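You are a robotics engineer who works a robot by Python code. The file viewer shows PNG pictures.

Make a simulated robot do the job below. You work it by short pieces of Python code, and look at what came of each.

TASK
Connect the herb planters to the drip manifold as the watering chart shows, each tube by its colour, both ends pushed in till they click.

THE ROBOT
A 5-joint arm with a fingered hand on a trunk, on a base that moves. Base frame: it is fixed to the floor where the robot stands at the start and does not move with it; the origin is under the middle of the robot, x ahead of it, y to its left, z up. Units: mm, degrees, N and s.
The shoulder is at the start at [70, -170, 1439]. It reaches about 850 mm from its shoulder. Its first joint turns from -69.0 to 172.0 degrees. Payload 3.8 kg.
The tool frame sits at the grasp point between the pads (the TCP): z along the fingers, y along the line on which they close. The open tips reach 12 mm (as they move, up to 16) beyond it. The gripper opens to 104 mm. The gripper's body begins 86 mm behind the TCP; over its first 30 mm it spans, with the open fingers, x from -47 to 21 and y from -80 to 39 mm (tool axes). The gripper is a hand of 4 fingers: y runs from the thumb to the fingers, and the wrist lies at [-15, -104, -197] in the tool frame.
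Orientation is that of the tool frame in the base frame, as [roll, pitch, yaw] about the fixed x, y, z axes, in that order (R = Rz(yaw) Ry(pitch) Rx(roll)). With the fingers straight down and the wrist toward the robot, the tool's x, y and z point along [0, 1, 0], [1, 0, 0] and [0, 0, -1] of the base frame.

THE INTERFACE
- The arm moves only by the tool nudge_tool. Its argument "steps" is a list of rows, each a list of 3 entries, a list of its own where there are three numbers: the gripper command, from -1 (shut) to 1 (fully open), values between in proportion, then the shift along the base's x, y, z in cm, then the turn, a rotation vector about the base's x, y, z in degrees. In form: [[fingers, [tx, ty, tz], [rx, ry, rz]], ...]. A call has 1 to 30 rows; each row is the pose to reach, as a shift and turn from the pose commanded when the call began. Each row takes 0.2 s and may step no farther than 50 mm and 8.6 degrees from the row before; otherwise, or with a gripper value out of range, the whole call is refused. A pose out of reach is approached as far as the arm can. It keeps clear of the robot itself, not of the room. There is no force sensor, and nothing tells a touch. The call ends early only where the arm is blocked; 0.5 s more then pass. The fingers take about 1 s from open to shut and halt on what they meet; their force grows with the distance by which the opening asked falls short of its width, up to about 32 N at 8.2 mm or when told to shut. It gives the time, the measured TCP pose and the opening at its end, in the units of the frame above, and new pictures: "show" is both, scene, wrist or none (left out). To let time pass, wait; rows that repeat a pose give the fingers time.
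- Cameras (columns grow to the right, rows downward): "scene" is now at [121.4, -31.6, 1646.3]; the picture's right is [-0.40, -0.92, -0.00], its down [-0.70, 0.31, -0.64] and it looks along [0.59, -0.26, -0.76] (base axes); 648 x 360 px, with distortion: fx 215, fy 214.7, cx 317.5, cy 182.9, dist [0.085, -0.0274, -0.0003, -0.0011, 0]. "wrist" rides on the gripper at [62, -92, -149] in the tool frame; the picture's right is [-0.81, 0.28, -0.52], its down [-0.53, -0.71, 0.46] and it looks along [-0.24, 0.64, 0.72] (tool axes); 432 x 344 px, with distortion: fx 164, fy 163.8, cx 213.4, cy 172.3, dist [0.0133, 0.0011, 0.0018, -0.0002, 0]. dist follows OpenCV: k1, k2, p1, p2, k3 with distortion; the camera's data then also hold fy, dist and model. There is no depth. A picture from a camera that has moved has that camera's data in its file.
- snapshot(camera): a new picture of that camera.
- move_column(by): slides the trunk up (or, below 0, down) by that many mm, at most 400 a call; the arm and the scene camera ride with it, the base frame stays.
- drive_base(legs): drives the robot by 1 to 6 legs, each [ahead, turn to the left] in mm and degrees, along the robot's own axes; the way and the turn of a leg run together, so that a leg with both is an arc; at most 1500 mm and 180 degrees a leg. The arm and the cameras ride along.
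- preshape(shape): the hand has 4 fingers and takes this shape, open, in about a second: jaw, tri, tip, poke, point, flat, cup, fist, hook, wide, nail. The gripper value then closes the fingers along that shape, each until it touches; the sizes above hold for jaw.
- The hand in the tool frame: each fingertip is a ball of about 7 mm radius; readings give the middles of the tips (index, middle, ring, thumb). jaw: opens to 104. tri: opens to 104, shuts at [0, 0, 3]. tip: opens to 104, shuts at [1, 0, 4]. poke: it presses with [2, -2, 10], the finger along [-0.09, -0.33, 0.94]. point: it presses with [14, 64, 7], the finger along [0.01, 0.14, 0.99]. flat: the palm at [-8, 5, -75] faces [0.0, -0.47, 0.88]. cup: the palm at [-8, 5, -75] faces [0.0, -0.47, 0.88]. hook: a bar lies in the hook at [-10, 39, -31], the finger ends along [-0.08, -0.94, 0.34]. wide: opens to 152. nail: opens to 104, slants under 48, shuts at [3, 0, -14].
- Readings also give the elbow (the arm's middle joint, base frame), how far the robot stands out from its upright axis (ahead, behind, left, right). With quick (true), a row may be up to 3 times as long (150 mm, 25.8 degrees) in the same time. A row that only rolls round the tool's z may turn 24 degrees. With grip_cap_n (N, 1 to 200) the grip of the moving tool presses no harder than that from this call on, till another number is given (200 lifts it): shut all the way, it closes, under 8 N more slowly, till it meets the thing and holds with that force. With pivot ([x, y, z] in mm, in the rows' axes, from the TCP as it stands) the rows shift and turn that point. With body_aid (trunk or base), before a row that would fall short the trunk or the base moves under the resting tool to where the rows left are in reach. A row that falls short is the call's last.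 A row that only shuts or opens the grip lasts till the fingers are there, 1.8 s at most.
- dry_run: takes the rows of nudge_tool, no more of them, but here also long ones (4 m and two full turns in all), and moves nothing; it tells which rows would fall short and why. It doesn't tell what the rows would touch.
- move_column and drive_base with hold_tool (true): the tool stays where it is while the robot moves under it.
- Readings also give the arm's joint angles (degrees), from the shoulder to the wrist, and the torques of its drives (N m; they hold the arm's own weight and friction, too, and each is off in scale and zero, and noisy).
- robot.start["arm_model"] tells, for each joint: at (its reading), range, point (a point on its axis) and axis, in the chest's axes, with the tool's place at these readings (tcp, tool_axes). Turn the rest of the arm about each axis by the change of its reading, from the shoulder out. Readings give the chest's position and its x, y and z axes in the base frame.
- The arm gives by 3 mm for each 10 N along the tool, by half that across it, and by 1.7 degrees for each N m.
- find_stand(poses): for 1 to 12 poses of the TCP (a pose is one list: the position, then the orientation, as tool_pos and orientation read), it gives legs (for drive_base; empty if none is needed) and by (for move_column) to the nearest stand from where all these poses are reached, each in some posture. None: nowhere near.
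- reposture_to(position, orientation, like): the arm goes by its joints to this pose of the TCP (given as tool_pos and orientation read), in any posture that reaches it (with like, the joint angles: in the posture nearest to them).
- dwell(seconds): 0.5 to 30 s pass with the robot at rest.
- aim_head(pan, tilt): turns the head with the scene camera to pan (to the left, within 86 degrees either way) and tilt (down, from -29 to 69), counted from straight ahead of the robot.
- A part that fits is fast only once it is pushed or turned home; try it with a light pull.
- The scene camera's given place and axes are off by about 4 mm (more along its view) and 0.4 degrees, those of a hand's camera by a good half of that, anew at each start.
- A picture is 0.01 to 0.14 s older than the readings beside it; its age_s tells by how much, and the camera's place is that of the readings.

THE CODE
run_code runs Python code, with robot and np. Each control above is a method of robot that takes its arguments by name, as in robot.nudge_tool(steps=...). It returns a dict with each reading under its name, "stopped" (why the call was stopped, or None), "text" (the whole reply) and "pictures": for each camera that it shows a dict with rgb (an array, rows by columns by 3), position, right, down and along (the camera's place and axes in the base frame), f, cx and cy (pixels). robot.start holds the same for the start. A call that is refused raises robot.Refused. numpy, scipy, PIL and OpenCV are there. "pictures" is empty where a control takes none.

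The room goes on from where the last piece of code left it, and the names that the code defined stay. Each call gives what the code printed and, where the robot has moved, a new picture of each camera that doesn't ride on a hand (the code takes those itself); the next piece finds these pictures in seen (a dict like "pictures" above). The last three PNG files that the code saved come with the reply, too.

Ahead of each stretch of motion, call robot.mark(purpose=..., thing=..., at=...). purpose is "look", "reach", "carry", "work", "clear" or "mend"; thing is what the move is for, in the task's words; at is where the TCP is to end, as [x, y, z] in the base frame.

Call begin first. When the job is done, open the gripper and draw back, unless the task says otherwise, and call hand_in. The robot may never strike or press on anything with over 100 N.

Request:
begin()

```text
The code runs in /workdir/runs/start0.
time_s: 0.0
tool_pos: [280.7, -329.4, 980.5]
orientation: [180.0, -0.1, 90.0]
width: 103.7
shape: jaw
fingertips: [[5.8, 57.6, 3.3], [-11.7, 58.8, 4.7], [-27.6, 58.8, 0.3], [0.2, -58.8, 2.0]]
joint angles: [-53.0, 67.7, 0.0, 127.7, 0.0, -37.7, 67.7]
joint torques: [0.52, 7.38, -0.25, 3.51, -0.03, 0.24, -0.03]
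elbow: [-16.5, -483.8, 1337.6]
trunk travel left (down, up): [-891.0, 49.0]
robot x, y, heading: [-0.6, 1.3, -0.1]
stands out: [357.0, 272.0, 309.0, 562.0]
chest position: [-0.0, -0.8, 1437.9]
chest axes: [[1.0, 0.0, 0.0], [0.0, 1.0, 0.0003], [0.0, -0.0003, 1.0]]
head pan, tilt: [-23.5, 49.9]
at 0 s; pictures: scene
```

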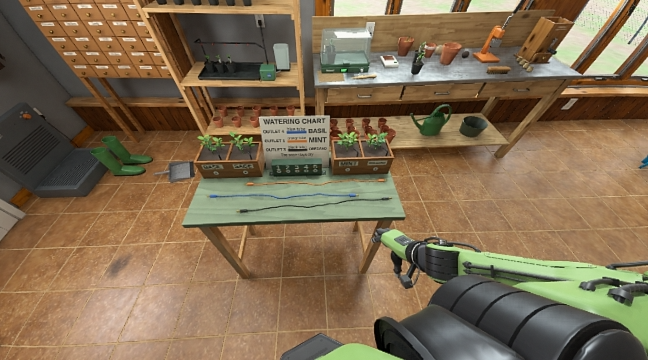

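```python
import numpy as np, cv2
from PIL import Image
s=robot.start
print(s.keys())
print(s['arm_model'])
print(s['text'])
p=s['pictures']['scene']
print({k:v for k,v in p.items() if k!='rgb'})
im=Image.fromarray(p['rgb'])
im.crop((170,100,420,240)).resize((1500,840),Image.LANCZOS).save('a.png')
w=robot.snapshot(camera='wrist')
print(w.keys())
print({k:v for k,v in w['pictures']['wrist'].items() if k!='rgb'})
Image.fromarray(w['pictures']['wrist']['rgb']).resize((864,688),Image.LANCZOS).save('w.png')
```

```text
dict_keys(['stopped', 'text', 'time_s', 'tool_pos', 'orientation', 'width', 'shape', 'fingertips', 'joint angles', 'joint torques', 'elbow', 'trunk travel left (down, up)', 'robot x, y, heading', 'stands out', 'chest position', 'chest axes', 'head pan, tilt', 'pictures', 'arm_model'])
{'at': [-53.0, 67.68, 0.0, 127.71, 0.0, -37.7, 67.67], 'range': [[-66.0, 170.0], [-23.0, 147.0], [0.0, 0.0], [2.0, 144.0], [0.0, 0.0], [-115.0, 115.0], [-172.0, 172.0]], 'point': [[70.0, -100.0, 0.1], [70.0, -169.2, 0.1], [39.1, -263.4, -23.2], [-15.2, -483.3, -101.1], [48.6, -453.7, -165.6], [176.2, -344.7, -260.5], [209.3, -344.7, -304.4]], 'axis': [[0.0, -1.0, 0.0003], [-0.6018, 0.0002, 0.7986], [0.0, 0.0, 0.0], [0.7388, -0.3797, 0.5568], [0.0, 0.0, 0.0], [0.7388, -0.3797, 0.5568], [0.6018, -0.0002, -0.7986]], 'slides': [False, False, False, False, False, False, False], 'tcp': [280.6, -329.7, -457.7], 'tool_axes': [[0.0, 1.0, -0.0002], [1.0, 0.0, 0.0], [0.0, -0.0002, -1.0]]}
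time_s: 0.0
tool_pos: [280.7, -329.4, 980.5]
orientation: [180.0, -0.1, 90.0]
width: 103.7
shape: jaw
fingertips: [[5.8, 57.6, 3.3], [-11.7, 58.8, 4.7], [-27.6, 58.8, 0.3], [0.2, -58.8, 2.0]]
joint angles: [-53.0, 67.7, 0.0, 127.7, 0.0, -37.7, 67.7]
joint torques: [0.52, 7.38, -0.25, 3.51, -0.03, 0.24, -0.03]
elbow: [-16.5, -483.8, 1337.6]
trunk travel left (down, up): [-891.0, 49.0]
robot x, y, heading: [-0.6, 1.3, -0.1]
stands out: [357.0, 272.0, 309.0, 562.0]
chest position: [-0.0, -0.8, 1437.9]
chest axes: [[1.0, 0.0, 0.0], [0.0, 1.0, 0.0003], [0.0, -0.0003, 1.0]]
head pan, tilt: [-23.5, 49.9]
{'position': array([ 121.4,  -31.6, 1646.3]), 'right': array([-3.995e-01, -9.168e-01, -2.000e-04]), 'down': array([-0.7009,  0.3056, -0.6445]), 'along': array([ 0.5909, -0.2573, -0.7646]), 'f': 215.0, 'cx': 317.5, 'cy': 182.9, 'fy': 214.7, 'dist': array([ 0.085 , -0.0274, -0.0003, -0.0011,  0.    ]), 'model': 'radial', 'age_s': 0.05}
dict_keys(['stopped', 'text', 'taken', 'pictures'])
{'position': array([ 188.7, -268.2, 1129.5]), 'right': array([ 0.2746, -0.8106,  0.5172]), 'down': array([-0.7135, -0.5323, -0.4556]), 'along': array([ 0.6446, -0.2439, -0.7246]), 'f': 164.0, 'cx': 213.4, 'cy': 172.3, 'fy': 163.8, 'dist': array([ 0.0133,  0.0011,  0.0018, -0.0002,  0.    ]), 'model': 'radial', 'age_s': 0.038}
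at 0 s; pictures: a.png, w.png
```

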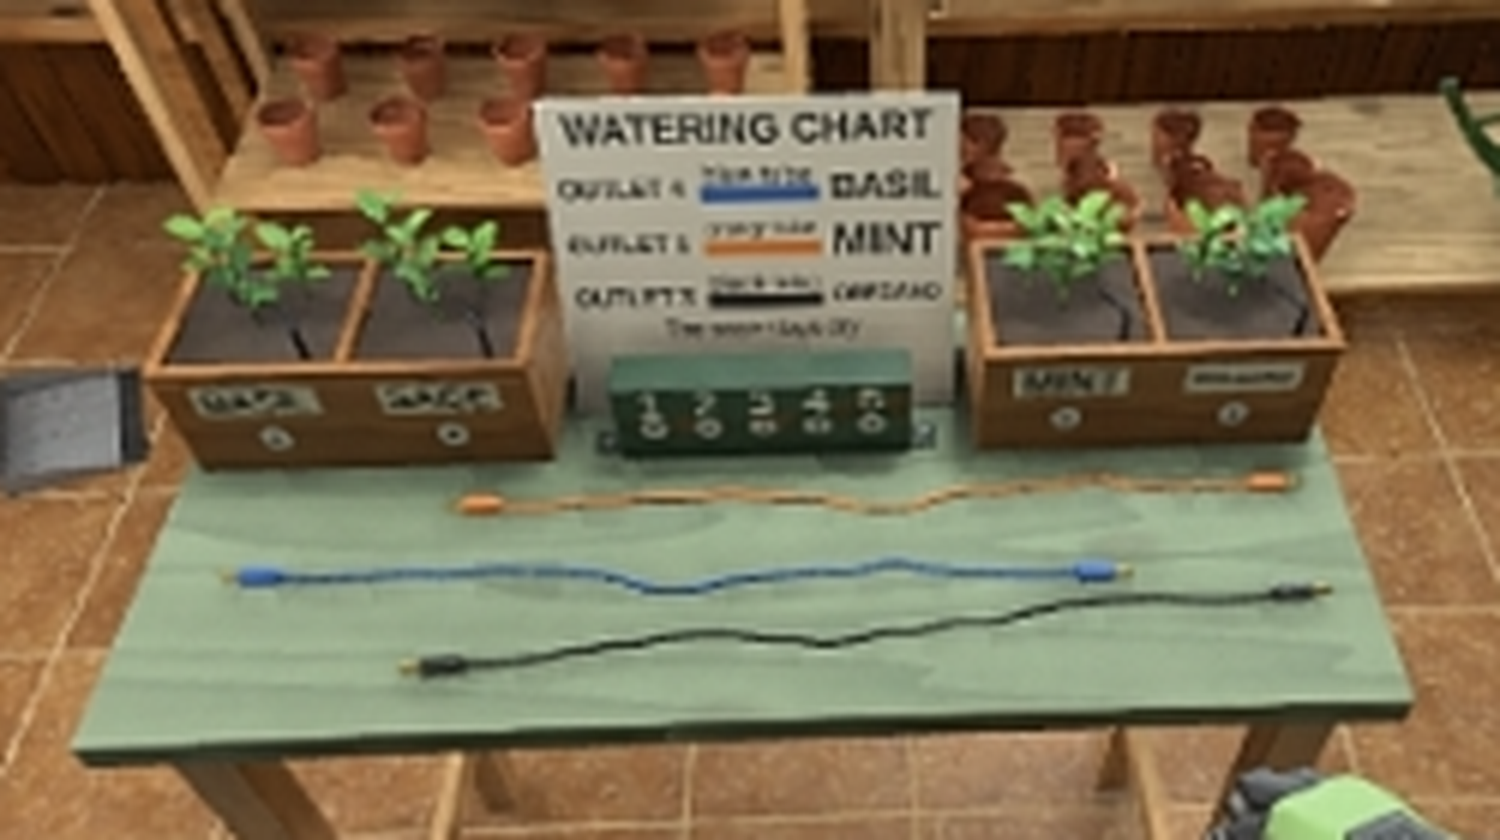

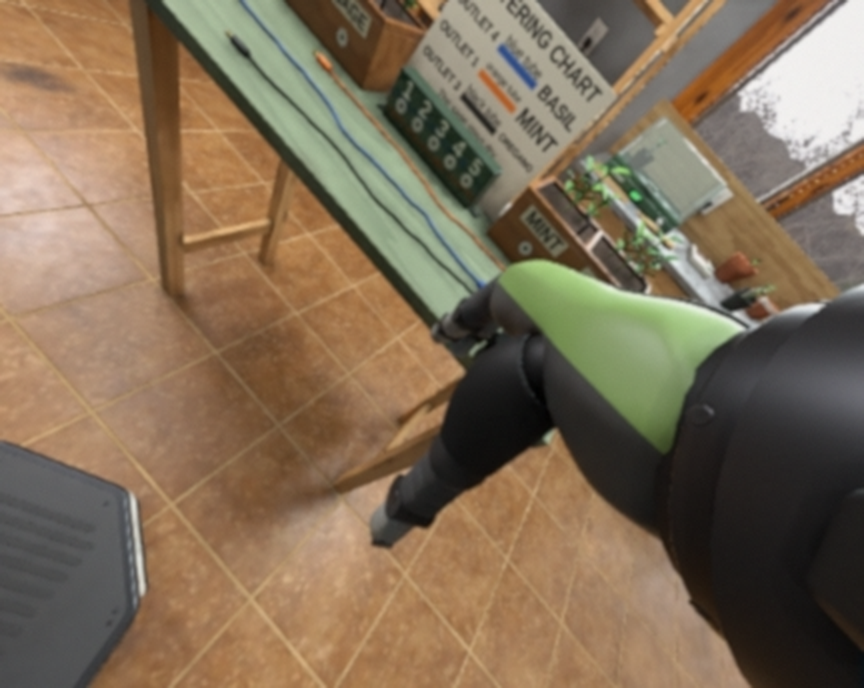

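```python
from scipy.spatial.transform import Rotation as Rot
def K(c): return np.array([[c['f'],0,c['cx']],[0,c.get('fy',c['f']),c['cy']],[0,0,1.]])
def Rc(c):
    R=np.array([c['right'],c['down'],c['along']],float)
    u,_,vt=np.linalg.svd(R); return u@vt
def ray(c,uv):
    n=cv2.undistortPointsIter(np.array([[uv]],float),K(c),np.array(c['dist'],float),None,None,(3,100,1e-9))[0,0]
    d=Rc(c).T@np.array([n[0],n[1],1]); return d/np.linalg.norm(d)
def proj(c,P):
    P=np.atleast_2d(np.array(P,float)); X=(P-np.array(c['position']))@Rc(c).T
    return cv2.projectPoints(X,np.zeros(3),np.zeros(3),K(c),np.array(c['dist'],float))[0][:,0]
def onz(c,uv,z):
    d=ray(c,uv);o=np.array(c['position']);return o+d*(z-o[2])/d[2]
def onplane(c,uv,p0,n):
    d=ray(c,uv);o=np.array(c['position']);return o+d*np.dot(np.array(p0)-o,n)/np.dot(d,n)
def tri(obs):
    A=np.zeros((3,3));b=np.zeros(3)
    for c,uv in obs:
        d=ray(c,uv);M=np.eye(3)-np.outer(d,d);A+=M;b+=M@np.array(c['position'])
    P=np.linalg.solve(A,b)
    return P,[np.round(proj(c,P)[0]-uv,2) for c,uv in obs]
from PIL import ImageDraw
def zoom(c,box,sc,name,grid=10,pts=None):
    x0,y0,x1,y1=box
    im=Image.fromarray(c['rgb']).crop(box).resize(((x1-x0)*sc,(y1-y0)*sc),Image.BICUBIC)
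    d=ImageDraw.Draw(im)
    if grid:
        for x in range((x0//grid+1)*grid,x1,grid):
            X=(x-x0+.5)*sc; d.line([(X,0),(X,8)],fill=(255,255,0)); d.text((X+2,8),str(x),fill=(255,255,0))
            for y in range((y0//grid+1)*grid,y1,grid):
                Y=(y-y0+.5)*sc; d.point([(X,Y),(X+1,Y),(X,Y+1),(X+1,Y+1)],fill=(255,255,0))
        for y in range((y0//grid+1)*grid,y1,grid):
            Y=(y-y0+.5)*sc; d.line([(0,Y),(8,Y)],fill=(255,255,0)); d.text((10,Y-5),str(y),fill=(255,255,0))
    if pts is not None:
        for u,v in pts:
            X=(u-x0+.5)*sc;Y=(v-y0+.5)*sc
            d.line([(X-4,Y),(X+4,Y)],fill=(255,0,0));d.line([(X,Y-4),(X,Y+4)],fill=(255,0,0))
    im.save(name)
S0=p;W0=w['pictures']['wrist']
zoom(W0,(90,0,310,150),6,'w.png')
zoom(S0,(180,130,410,235),7,'a.png')
```

```text
at 0 s; pictures: w.png, a.png
```

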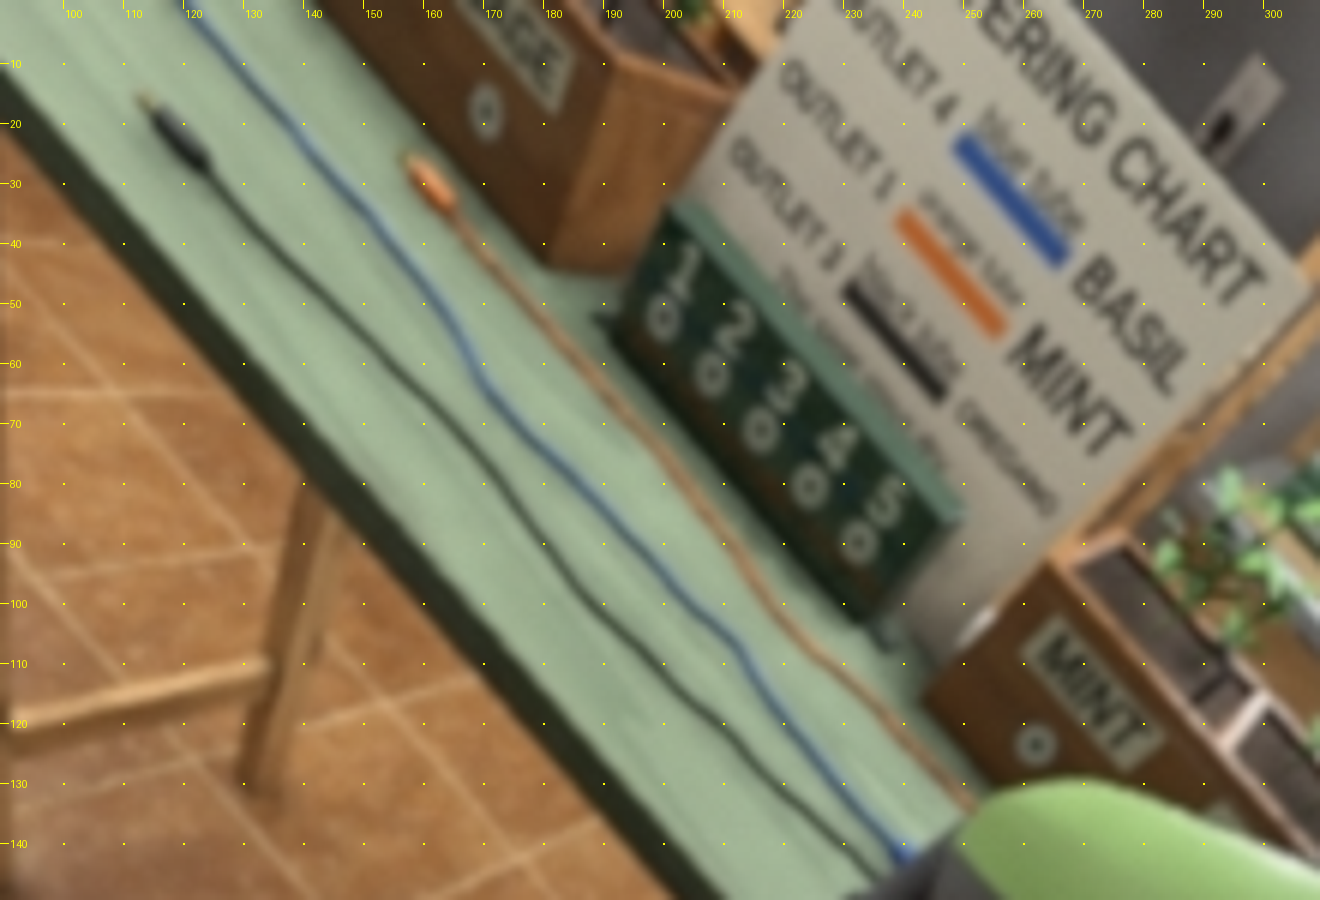

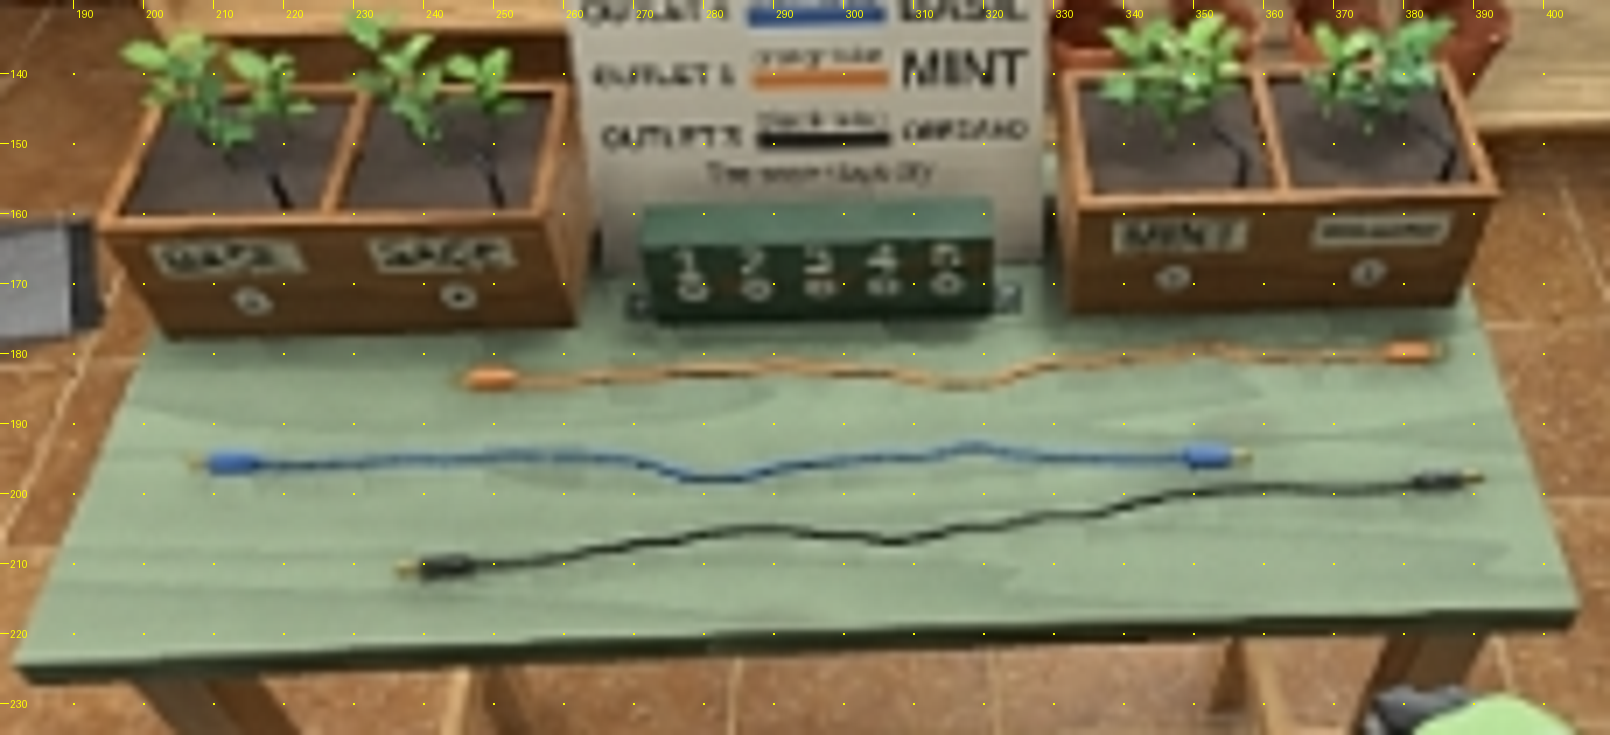

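```python
def px(box,sc,X,Y): return np.array([box[0]+X/sc-.5,box[1]+Y/sc-.5])
bw=(90,0);bs=(180,130)
pairs={'sage':((458,297),(486,111)),'o1':((693,288),(663,320)),'o2':((757,288),(711,375)),'o3':((821,287),(761,429)),'o4':((884,285),(810,485)),'o5':((947,283),(860,541)),'mint':((1173,277),(1035,745)),
'orL':((490,378),(431,182)),'bkL':((447,568),(180,139)),'boxcorner':((577,327),(548,265)),'mintcorner':((1067,313),(922,697)),'mantopR':((994,237),(946,520)),'mantopL':((641,246),(669,208))}
for k,(a,b) in pairs.items():
    P,e=tri([(S0,px(bs,7,*a)),(W0,px(bw,6,*b))]);print(k,P.round(1),e)
```

```text
sage [921.8   4.5 874.3] [array([-0.14,  0.18]), array([0.32, 0.02])]
o1 [ 868.3 -145.7  871.3] [array([-0.28,  0.33]), array([0.59, 0.06])]
o2 [ 849.7 -186.8  872.3] [array([-0.27,  0.29]), array([0.54, 0.06])]
o3 [ 831.1 -228.2  874.5] [array([-0.22,  0.22]), array([0.43, 0.06])]
o4 [ 815.5 -269.6  874.3] [array([-0.22,  0.2 ]), array([0.41, 0.06])]
o5 [ 799.7 -311.4  874.4] [array([-0.18,  0.15]), array([0.32, 0.06])]
mint [ 743.6 -462.   871.7] [array([-0.18,  0.09]), array([0.26, 0.09])]
orL [866.2   1.8 845.6] [array([-0.19,  0.27]), array([0.47, 0.02])]
bkL [723.5  58.2 845. ] [array([-0.12,  0.25]), array([0.44, 0.  ])]
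boxcorner [894.5 -64.8 840.7] [array([-0.1 ,  0.13]), array([0.21, 0.01])]
mintcorner [ 771.5 -395.7  836.1] [array([ 0.12, -0.08]), array([-0.19, -0.05])]
mantopR [ 788.  -342.   918.7] [array([-0.16,  0.11]), array([0.27, 0.06])]
mantopL [ 879.7 -119.9  914.3] [array([-0.09,  0.1 ]), array([0.18, 0.02])]
at 0 s; pictures: none, as the robot has not moved
```

```python
th=np.radians(-21.3)
U=np.array([np.cos(th),np.sin(th),0]);V=np.array([-np.sin(th),np.cos(th),0]);Z=np.array([0,0,1.])
T=np.array([U,V,Z])
def t(P): return T@np.array(P,float)
def b(Q): return T.T@np.array(Q,float)
for k,a,z in [('tabFL',(14,664),838),('tabFR',(1577,607),838),('basil',(252,301),873),('sage',(458,297),873),('o1',(693,288),873),('o2',(757,288),873),('o3',(821,287),873),('o4',(884,285),873),('o5',(947,283),873),('mint',(1173,277),873),('oreg',(1368,272),873),
 ('orLtip',(452,380),844),('orLf',(468,379),844),('orLb',(515,379),844),('orRb',(1387,352),844),('orRf',(1430,351),844),('orRtip',(1446,351),844),
 ('blLtip',(188,463),844),('blLf',(207,464),844),('blLb',(257,464),844),('blRb',(1184,457),844),('blRf',(1231,457),844),('blRtip',(1251,457),844),
 ('bkLtip',(396,571),844),('bkLf',(420,569),844),('bkLb',(474,566),844),('bkRb',(1414,483),844),('bkRf',(1462,480),844),('bkRtip',(1484,478),844),
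 ('boxL_FL',(165,340),838),('boxL_FR',(577,327),838),('boxR_FL',(1067,313),838),('boxR_FR',(1459,305),838),('manL',(655,324),838),('manR',(990,316),838)]:
    P=onz(S0,px(bs,7,*a),z);print(k,P.round(0),t(P).round(0))
for k,(a,bb) in pairs.items():
    P,e=tri([(S0,px(bs,7,*a)),(W0,px(bw,6,*bb))]);print(k,t(P).round(1))
```

```text
tabFL [765. 299. 838.] [604. 556. 838.]
tabFR [ 424. -573.  838.] [ 603. -379.  838.]
basil [975. 132. 873.] [861. 477. 873.]
sage [924.   4. 873.] [860. 339. 873.]
o1 [ 868. -147.  873.] [862. 178. 873.]
o2 [ 850. -189.  873.] [861. 133. 873.]
o3 [ 833. -230.  873.] [860.  88. 873.]
o4 [ 818. -272.  873.] [860.  44. 873.]
o5 [ 802. -313.  873.] [861.  -1. 873.]
mint [ 743. -462.  873.] [ 860. -161.  873.]
oreg [ 692. -591.  873.] [ 859. -299.  873.]
orLtip [878.  25. 844.] [809. 342. 844.]
orLf [874.  15. 844.] [809. 331. 844.]
orLb [861. -15. 844.] [808. 299. 844.]
orRb [ 642. -580.  844.] [ 809. -308.  844.]
orRf [ 631. -608.  844.] [ 808. -338.  844.]
orRtip [ 626. -618.  844.] [ 808. -349.  844.]
blLtip [874. 193. 844.] [744. 497. 844.]
blLf [868. 182. 844.] [743. 485. 844.]
blLb [855. 153. 844.] [741. 453. 844.]
blRb [ 617. -406.  844.] [ 722. -154.  844.]
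blRf [ 605. -434.  844.] [ 721. -185.  844.]
blRtip [ 599. -446.  844.] [ 721. -198.  844.]
bkLtip [736.  86. 844.] [654. 348. 844.]
bkLf [731.  73. 844.] [655. 333. 844.]
bkLb [720.  42. 844.] [656. 301. 844.]
bkRb [ 539. -532.  844.] [ 696. -300.  844.]
bkRf [ 529. -562.  844.] [ 697. -332.  844.]
bkRtip [ 524. -576.  844.] [ 698. -346.  844.]
boxL_FL [998. 198. 838.] [858. 547. 838.]
boxL_FR [898. -66. 838.] [860. 265. 838.]
boxR_FL [ 770. -394.  838.] [860. -88. 838.]
boxR_FR [ 663. -657.  838.] [ 856. -371.  838.]
manL [ 878. -117.  838.] [861. 210. 838.]
manR [ 789. -342.  838.] [860. -31. 838.]
sage [857.2 339.1 874.3]
o1 [861.9 179.6 871.3]
o2 [859.5 134.6 872.3]
o3 [857.2  89.3 874.5]
o4 [857.7  45.  874.3]
o5 [8.582e+02 4.000e-01 8.744e+02]
mint [ 860.6 -160.3  871.7]
orL [806.4 316.4 845.6]
bkL [652.9 317.1 845. ]
boxcorner [857.  264.5 840.7]
mintcorner [862.6 -88.4 836.1]
mantopR [858.4 -32.4 918.7]
mantopL [863.1 207.8 914.3]
at 0 s; pictures: none, as the robot has not moved
```

```python
from scipy.optimize import least_squares
am=s['arm_model']
JI=[0,1,3,5,6]
q0=np.array(am['at'])[JI]; JP=np.array(am['point'])[JI]; JA=np.array(am['axis'])[JI]; JA/=np.linalg.norm(JA,axis=1)[:,None]
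JR=np.array(am['range'])[JI]
tcp0=np.array(am['tcp']); R0=np.array(am['tool_axes']).T
def rod(a,ang):
    Kx=np.array([[0,-a[2],a[1]],[a[2],0,-a[0]],[-a[1],a[0],0]]);return np.eye(3)+np.sin(ang)*Kx+(1-np.cos(ang))*Kx@Kx
def fk(q,pts=False):
    R=np.eye(3);p=np.zeros(3);out=[]
    for i in range(5):
        out.append(R@JP[i]+p)
        Ri=rod(JA[i],np.radians(q[i]-q0[i])); p=p+R@(JP[i]-Ri@JP[i]); R=R@Ri
    if pts: return R@tcp0+p,R@R0,out
    return R@tcp0+p,R@R0
for q in [q0,[0,0,2,0,0],[0,0,90,0,0],[0,90,90,0,0],[0,45,90,0,0]]:
    P,R,o=fk(q,True);print(q,P.round(0),R.round(2).T.tolist(),np.array(o).round(0).tolist())
# heights of boxes, chart
for k,a in [('boxtopL',(101,226)),('boxtopR',(1078,199)),('mantop',(994,237))]:
    print(k,t(onplane(S0,px(bs,7,*a),b([860,0,0]),U)).round(0))
print('man back',t(onz(S0,px(bs,7,992,198),917)).round(0), 'chart foot',t(onz(S0,px(bs,7,1040,262),838)).round(0))
print('box back',t(onz(S0,px(bs,7,566,86),940)).round(0))
```

```text
[-53.    67.68 127.71 -37.7   67.67] [ 281. -330. -458.] [[0.0, 1.0, -0.0], [1.0, 0.0, 0.0], [0.0, -0.0, -1.0]] [[70.0, -100.0, 0.0], [70.0, -169.0, 0.0], [-15.0, -483.0, -101.0], [176.0, -345.0, -260.0], [209.0, -345.0, -304.0]]
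[0, 0, 2, 0, 0] [  52. -154. -845.] [[0.0, 1.0, -0.0], [0.82, -0.0, -0.57], [-0.57, -0.0, -0.82]] [[70.0, -100.0, 0.0], [70.0, -169.0, 0.0], [100.0, -169.0, -339.0], [80.0, -169.0, -624.0], [82.0, -169.0, -679.0]]
[0, 0, 90, 0, 0] [ 603. -154. -404.] [[-0.0, 1.0, -0.0], [0.6, 0.0, 0.8], [0.8, 0.0, -0.6]] [[70.0, -100.0, 0.0], [70.0, -169.0, 0.0], [100.0, -169.0, -339.0], [383.0, -169.0, -369.0], [438.0, -169.0, -369.0]]
[0, 90, 90, 0, 0] [ 603. -574.  -15.] [[-0.0, -0.0, -1.0], [0.6, 0.8, -0.0], [0.8, -0.6, 0.0]] [[70.0, -100.0, 0.0], [70.0, -169.0, 0.0], [100.0, -509.0, 0.0], [383.0, -538.0, 0.0], [438.0, -538.0, 0.0]]
[0, 45, 90, 0, 0] [ 603. -445. -297.] [[-0.0, 0.71, -0.71], [0.6, 0.56, 0.56], [0.8, -0.43, -0.43]] [[70.0, -100.0, 0.0], [70.0, -169.0, 0.0], [100.0, -409.0, -240.0], [383.0, -430.0, -261.0], [438.0, -430.0, -261.0]]
boxtopL [860. 544. 947.]
boxtopR [860. -89. 951.]
mantop [860. -33. 918.]
man back [900. -34. 917.] chart foot [913. -72. 838.]
box back [1003.  270.  940.]
at 0 s; pictures: none, as the robot has not moved
```

```python
try:
    import matplotlib; print('mpl')
except Exception as e: print(e)
a_t=R0.T@JA[4]; print('roll axis in tool',a_t)
def Ry(a): return rod(np.array([0,1.,0]),np.radians(a))
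def Rz(a): return rod(np.array([0,0,1.]),np.radians(a))
def Rx(a): return rod(np.array([1.,0,0]),np.radians(a))
Rdown=np.array([[0,1,0],[1,0,0],[0,0,-1.]]).T
def family(R,phis=np.arange(-22,146,2.),es=np.arange(5,143,3.)):
    a=R@a_t;out=[]
    for ph in phis:
        sp=np.sin(np.radians(ph))
        if abs(sp)<1e-6 or abs(a[1]/sp)>1: continue
        for sg in (1,-1):
            thh=sg*np.degrees(np.arccos(-a[1]/sp))
            if thh<-113: thh+=360
            cp=np.cos(np.radians(ph))
            ax=np.sin(np.radians(thh)); az=-cp*np.cos(np.radians(thh))
            j1=np.degrees(np.arctan2(a[2],a[0])-np.arctan2(az,ax)); j1=(j1+128)%360-128
            if not -64<j1<168: continue
            P,Rr=fk([j1,ph,90,thh-90,0])
            rv=Rot.from_matrix(R@Rr.T).as_rotvec(); j7=np.degrees(rv@a)
            if abs(j7)>170: continue
            for e in es:
                j6=thh-e
                if abs(j6)>113: continue
                q=[j1,ph,e,j6,j7];P,Rr=fk(q)
                out.append(list(P)+q)
    return np.array(out)
def plotfam(cases,name,cols=4):
    W=360;im=Image.new('RGB',(W*cols,W*((len(cases)+cols-1)//cols)),'white');d=ImageDraw.Draw(im)
    for i,(lab,R) in enumerate(cases):
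        ox,oy=(i%cols)*W,(i//cols)*W
        f=lambda x,y:(ox+100-y/4.,oy+280-x/4.)
        for g in range(-1000,1001,200):
            if -1000<=g<=400: d.line([f(-300,g),f(1000,g)],fill=(220,220,220))
            if -300<=g: d.line([f(g,400),f(g,-1000)],fill=(220,220,220))
        F=family(R)
        for r in F:
            if r[2]<-640 or r[2]>-150: continue
            c=int(255*(r[2]+640)/490);X,Y=f(r[0],r[1]);d.ellipse([X-1.5,Y-1.5,X+1.5,Y+1.5],fill=(c,80,255-c))
        d.ellipse([*f(270,270),*f(-270,-270)],outline='black');d.text((ox+5,oy+5),lab,fill='black')
    im.save(name)
plotfam([(f'yaw {y}',Rz(y)@Rdown) for y in (-75,-60,-45,-30,-15,3,15,30,45,60,90,120)],'f.png')
```

```text
No module named 'matplotlib'
roll axis in tool [-4.02815058e-05  6.01822497e-01  7.98629893e-01]
at 0 s; pictures: f.png
```

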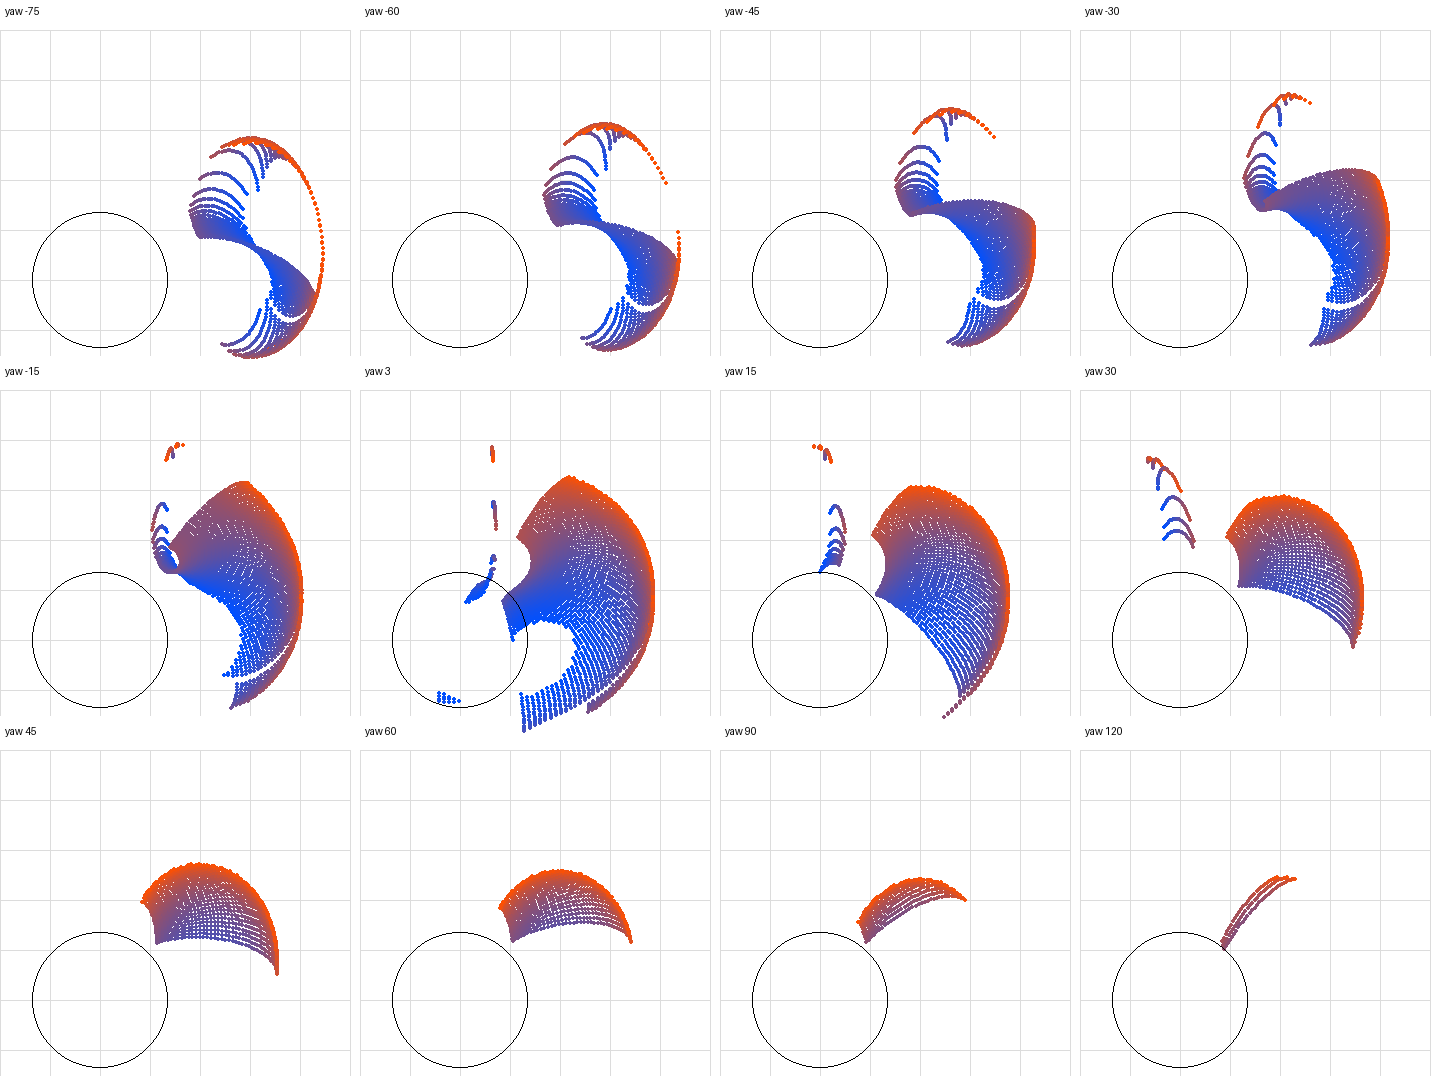

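```python
for z in (150,250,350):
    print(z,[onz(W0,uv,z).round(0).tolist() for uv in [(0,220),(68,244),(72,295),(40,343)]], [onz(S0,uv,z).round(0).tolist() for uv in [(323,333),(282,355),(350,349)]])
for k,uv in [('legFL',(245,277)),('legFR',(363,272))]:
    print(k,t(onz(S0,uv,0)).round(0))
print('legFL w',t(onz(W0,(87,148),0)).round(0),'legFR w',t(onz(W0,(170,243),0)).round(0))
zoom(S0,(360,210,480,300),10,'a.png')
zoom(W0,(170,115,330,290),6,'w.png')
print(robot.dry_run(steps=[[1,[0,0,0],[0,0,0]],[1,[10,0,0],[0,0,0]],[1,[10,-10,0],[0,0,0]],[1,[0,0,-5],[0,0,0]],[1,[0,0,-10],[0,0,0]]])['text'])
```

```text
150 [[251.0, 143.0, 150.0], [259.0, -100.0, 150.0], [117.0, -235.0, 150.0], [-12.0, -240.0, 150.0]] [[254.0, -123.0, 150.0], [257.0, 114.0, 150.0], [134.0, -228.0, 150.0]]
250 [[245.0, 101.0, 250.0], [252.0, -117.0, 250.0], [125.0, -238.0, 250.0], [8.0, -243.0, 250.0]] [[245.0, -117.0, 250.0], [248.0, 104.0, 250.0], [133.0, -215.0, 250.0]]
350 [[239.0, 59.0, 350.0], [245.0, -135.0, 350.0], [132.0, -242.0, 350.0], [29.0, -246.0, 350.0]] [[236.0, -111.0, 350.0], [239.0, 94.0, 350.0], [132.0, -202.0, 350.0]]
legFL [646. 516.   0.]
legFR [ 643. -340.    0.]
legFL w [636. 484.   0.] legFR w [ 639. -336.    0.]
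would fall short: row 2, 3, 4, 5 (row 2: the arm can't take that pose from this posture; short by 99.0 mm and 0.0 degrees; the last pose is in reach with the trunk moved by -100.0 mm; with body_aid the robot looks for a place from which the rows are in reach)
fingertips at the last pose, as now bent (base frame): [[339.0, -324.0, 878.0], [340.0, -341.0, 877.0], [340.0, -358.0, 881.0], [222.0, -330.0, 879.0]]
at 0 s; pictures: scene, a.png, w.png
```

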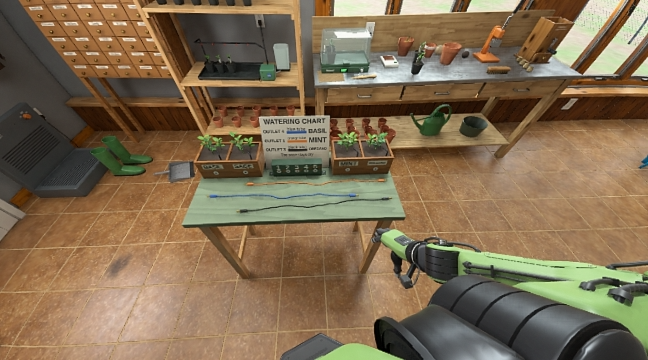

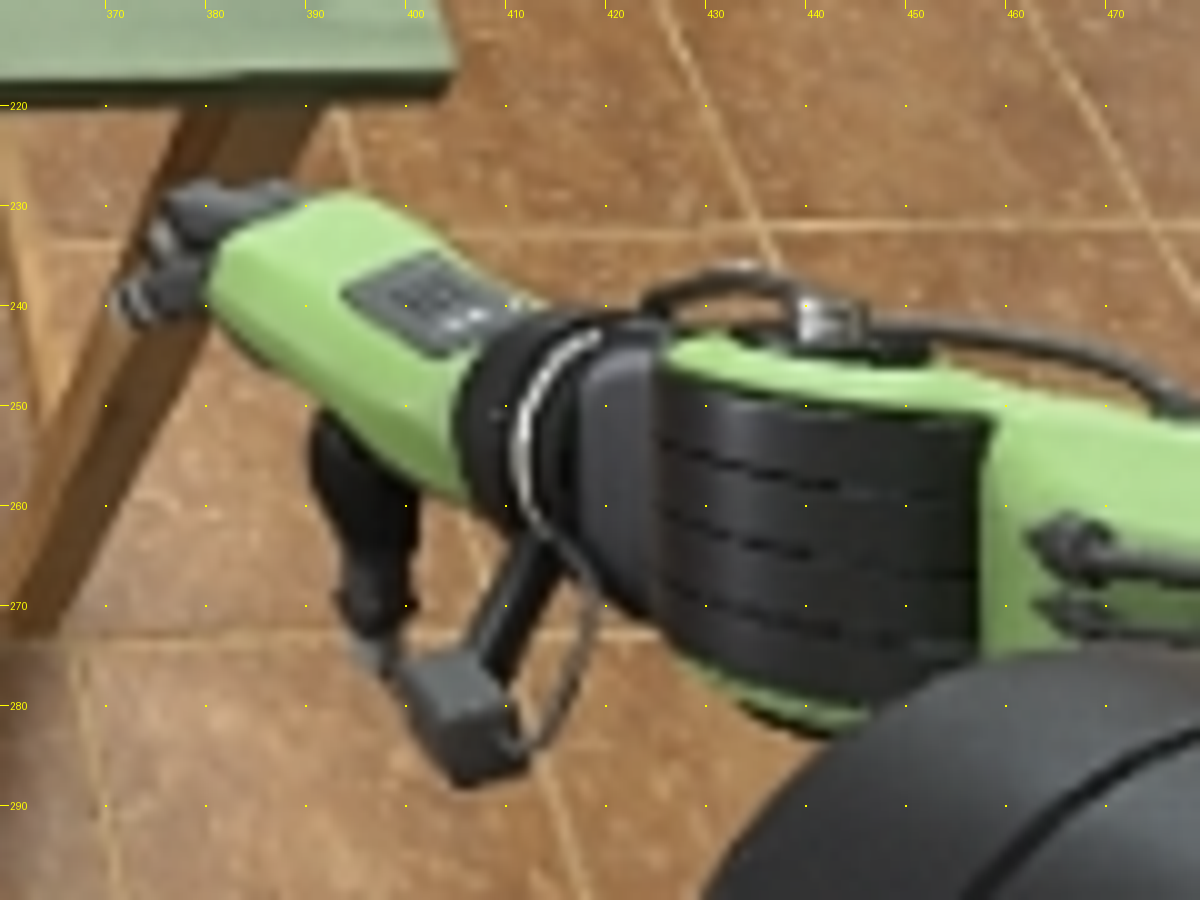

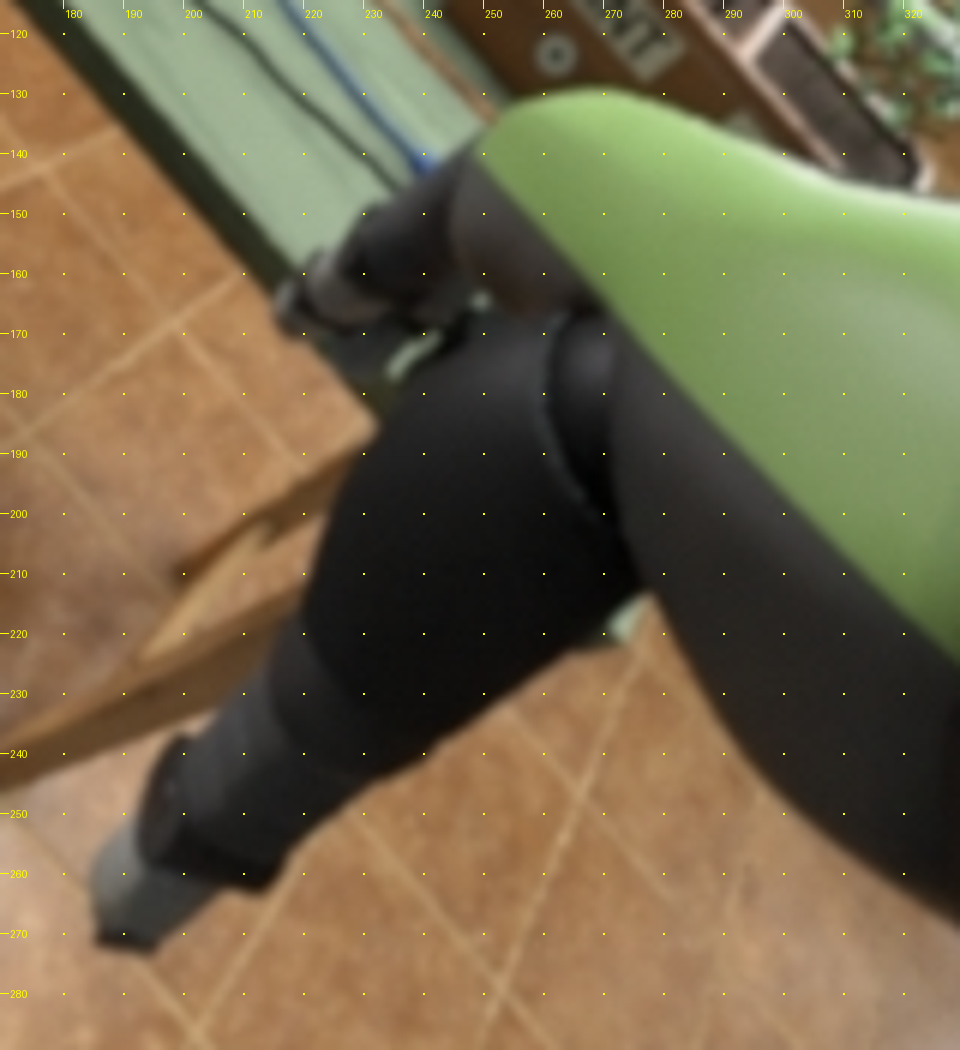

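```python
for dz in (-2,-4,-5,-6,-7,-8,-9,-10,-12,2,4,5,6,8):
    r=robot.dry_run(steps=[[1,[0,0,dz],[0,0,0]]]);print(dz,r['text'].split('\n')[0][:230])
print(r.keys())
w6=R0.T@(JP[3]-tcp0);print(w6)
```

```text
-2 would fall short: row 1 (row 1: the arm can't take that pose from this posture; short by 17.0 mm and 0.0 degrees; no clear posture reaches the last pose from here; with body_aid the robot looks for a place from which the rows are 
-4 would fall short: row 1 (row 1: the arm can't take that pose from this posture; short by 36.0 mm and 0.0 degrees; no clear posture reaches the last pose from here; with body_aid the robot looks for a place from which the rows are 
-5 would fall short: row 1 (row 1: the arm can't take that pose from this posture; short by 46.0 mm and 0.0 degrees; the last pose is in reach with the trunk moved by -50.0 mm; with body_aid the robot looks for a place from which the
-6 would fall short: row 1 (row 1: the arm can't take that pose from this posture; short by 57.0 mm and 0.0 degrees; no clear posture reaches the last pose from here; it does with the tool turned by [11.0, -11.0, 0.0] degrees about t
-7 would fall short: row 1 (row 1: the arm can't take that pose from this posture; short by 67.0 mm and 0.0 degrees; no clear posture reaches the last pose from here; it does with the base -100.0 mm ahead and 0.0 to the left and the 
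-8 would fall short: row 1 (row 1: the arm can't take that pose from this posture; short by 76.0 mm and 0.0 degrees; no clear posture reaches the last pose from here; it does with the tool turned by [-21.0, 21.0, 0.0] degrees about t
-9 would fall short: row 1 (row 1: the arm can't take that pose from this posture; short by 87.0 mm and 0.0 degrees; no clear posture reaches the last pose from here; with body_aid the robot looks for a place from which the rows are 
-10 would fall short: row 1 (row 1: the arm can't take that pose from this posture; short by 96.0 mm and 0.0 degrees; the last pose is in reach with the trunk moved by -100.0 mm; with body_aid the robot looks for a place from which th
-12 would fall short: row 1 (row 1: the arm can't take that pose from this posture; short by 116.0 mm and 0.0 degrees; no clear posture reaches the last pose from here; it does with the base 100.0 mm ahead and 0.0 to the left; with bo
2 would fall short: row 1 (row 1: the arm can't take that pose from this posture; short by 19.0 mm and 0.0 degrees; no clear posture reaches the last pose from here; with body_aid the robot looks for a place from which the rows are 
4 would fall short: row 1 (row 1: the arm can't take that pose from this posture; short by 39.0 mm and 0.0 degrees; no clear posture reaches the last pose from here; with body_aid the robot looks for a place from which the rows are 
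5 would fall short: row 1 (row 1: the arm can't take that pose from this posture; short by 49.0 mm and 0.0 degrees; no clear posture reaches the last pose from here; with body_aid the robot looks for a place from which the rows are 
6 would fall short: row 1 (row 1: the arm can't take that pose from this posture; short by 59.0 mm and 0.0 degrees; no clear posture reaches the last pose from here; with body_aid the robot looks for a place from which the rows are 
8 would fall short: row 1 (row 1: the arm can't take that pose from this posture; short by 79.0 mm and 0.0 degrees; no clear posture reaches the last pose from here; it does with the base -100.0 mm ahead and 0.0 to the left; with bo
dict_keys(['stopped', 'text', 'would fall short', 'fingertips at the last pose, as now bent (base frame)', 'pictures'])
[ -15.03944 -104.4     -197.197  ]
at 0 s; pictures: scene
```

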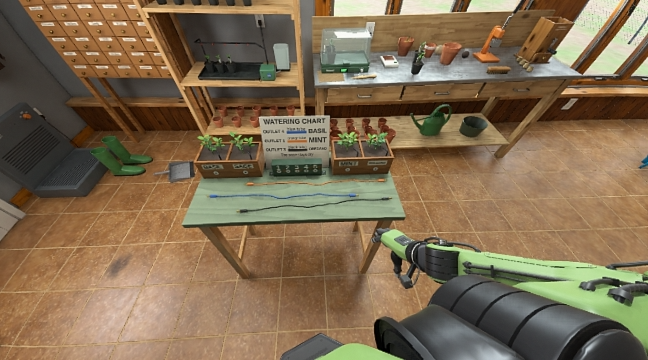

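```python
_,_,o_=fk([0,0,90,0,0],True)
SH=np.array([70,o_[3][1],0.1]); L1d=-(o_[2]-SH)[2]; L1f=(o_[2]-SH)[0]; fa=o_[3]-o_[2]; L2=np.hypot(fa[0],fa[2]); e_off=90-np.degrees(np.arctan2(fa[0],-fa[2]))
print(SH,L1d,L1f,L2,e_off,fa)
def _res(a,wxy,wz,sn,sp):
    w=np.stack([np.full_like(wz,wxy[0]),np.full_like(wz,wxy[1]),wz],1)
    n=np.cross(a,w);n=sn*n/np.linalg.norm(n,axis=1)[:,None]
    c=-n[:,1];s_=sp*np.sqrt(np.maximum(1-c*c,1e-12))
    j1=np.arctan2(-n[:,0]*sp,n[:,2]*sp)
    f=np.stack([np.cos(j1),0*j1,np.sin(j1)],1);d=np.cross(f,n)
    wd=(w*d).sum(1)-L1d;wf=(w*f).sum(1)-L1f
    e=np.degrees(np.arctan2(wf,wd))+e_off
    thh=np.degrees(np.arctan2(f@a,d@a))
    return np.hypot(wd,wf)-L2,np.degrees(j1),np.degrees(np.arctan2(s_,c)),e,(thh-e+180)%360-180
WZ=np.arange(-600,120,4.)
def ik_col(Pxy,R,marg=5):
    """tool pose in chest axes (xy only); returns list of (tcp z rel chest, q)"""
    a=R@a_t;off=R@w6;wxy=np.array(Pxy[:2])+off[:2]-SH[:2];out=[]
    for sn in(1,-1):
        for sp in(1,-1):
            r,j1,ph,e,j6=_res(a,wxy,WZ,sn,sp)
            for i in np.nonzero((r[:-1]*r[1:]<0)&(np.abs(r[:-1]-r[1:])<150))[0]:
                wz=WZ[i]+4*r[i]/(r[i]-r[i+1])
                _,a1,a2,a3,a4=[x[0] for x in _res(a,wxy,np.array([wz]),sn,sp)]
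                q=np.array([(a1+128)%360-128,a2,a3,a4,0])
                if np.any(q[:4]<JR[:4,0]+marg) or np.any(q[:4]>JR[:4,1]-marg): continue
                _,Rr=fk(q);q[4]=np.degrees(Rot.from_matrix(R@Rr.T).as_rotvec()@a)
                if abs(q[4])>172-marg: continue
                out.append((wz+SH[2]-off[2],q))
    return out
print(ik_col(tcp0,R0))
# grasp: plug axis in tool = s*cos(l) x + sin(l) z ; table axes
def Rtool(pd,sgn,lam,rho):
    """pd: horizontal plug direction; lam lean; rho roll about plug axis (>0: fingers lower than thumb)"""
    pd=np.array(pd,float);dn=np.array([0,0,-1.])
    x=sgn*(np.cos(np.radians(lam))*pd-np.sin(np.radians(lam))*dn);z=np.sin(np.radians(lam))*pd+np.cos(np.radians(lam))*dn
    y=np.cross(z,x);R=np.array([x,y,z]).T
    return rod(pd,np.radians(rho*sgn))@R
R=Rtool([1,0,0],1,20,20);print(R.round(2));print(Rtool([1,0,0],-1,20,20).round(2))
def mapcases(cases,name,cols=4):
    W=360;im=Image.new('RGB',(W*cols,W*((len(cases)+cols-1)//cols)),'white');d=ImageDraw.Draw(im)
    for i,(lab,Rt,psi) in enumerate(cases):
        ox,oy=(i%cols)*W,(i//cols)*W
        f=lambda u,v:(ox+140-v/4.,oy+280-u/4.)
        for g in range(-800,1001,200):
            if g<=400: d.line([f(-100,g),f(1000,g)],fill=(220,220,220))
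            if -100<=g: d.line([f(g,500),f(g,-850)],fill=(220,220,220))
        Ri=Rz(-psi)
        for u in range(300,900,30):
            for v in range(-810,500,30):
                for k,(z,q) in enumerate(sorted(ik_col(Ri@[u,v,0],Ri@Rt),key=lambda x:x[0])):
                    if z<-640 or z>-150: continue
                    c=int(255*(z+640)/490);X,Y=f(u,v);X+=3*(k%2)
                    g=200 if q[1]<0 else 60
                    d.rectangle([X-2,Y-3,X+1,Y+3],fill=(c,g,255-c))
        d.ellipse([*f(270,270),*f(-270,-270)],outline='black');d.text((ox+5,oy+5),lab+f' psi {psi}',fill='black')
    im.save(name)
cs=[]
for psi in(0,25,50):
    cs+=[('pick L lam15',Rtool([0,1,0],1,15,0),psi),('ins A rho0',Rtool([1,0,0],1,15,0),psi),('ins A rho15',Rtool([1,0,0],1,15,15),psi),('ins A rho30',Rtool([1,0,0],1,15,30),psi)]
mapcases(cs,'f.png')
cs=[]
for psi in(0,25,50):
    cs+=[('pick R lam45',Rtool([0,-1,0],-1,45,0),psi),('ins B rho-15',Rtool([1,0,0],-1,45,-15),psi),('ins B rho0',Rtool([1,0,0],-1,45,0),psi),('ins B rho20',Rtool([1,0,0],-1,45,20),psi)]
mapcases(cs,'g.png')
```

```text
[ 7.00000000e+01 -1.69252994e+02  1.00000000e-01] 339.52437461721837 29.628641473534543 285.0478552960775 5.986833766215625 [ 2.83493173e+02 -1.38241276e-02 -2.97304700e+01]
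[(np.float64(-457.80875109576914), array([-52.99475422,  67.65746562, 127.69931876, -37.71170846,
        67.64746694]))]
[[ 0.94  0.    0.34]
 [-0.12 -0.94  0.32]
 [ 0.32 -0.34 -0.88]]
[[-0.94  0.    0.34]
 [-0.12  0.94 -0.32]
 [-0.32 -0.34 -0.88]]
at 0 s; pictures: f.png, g.png
```

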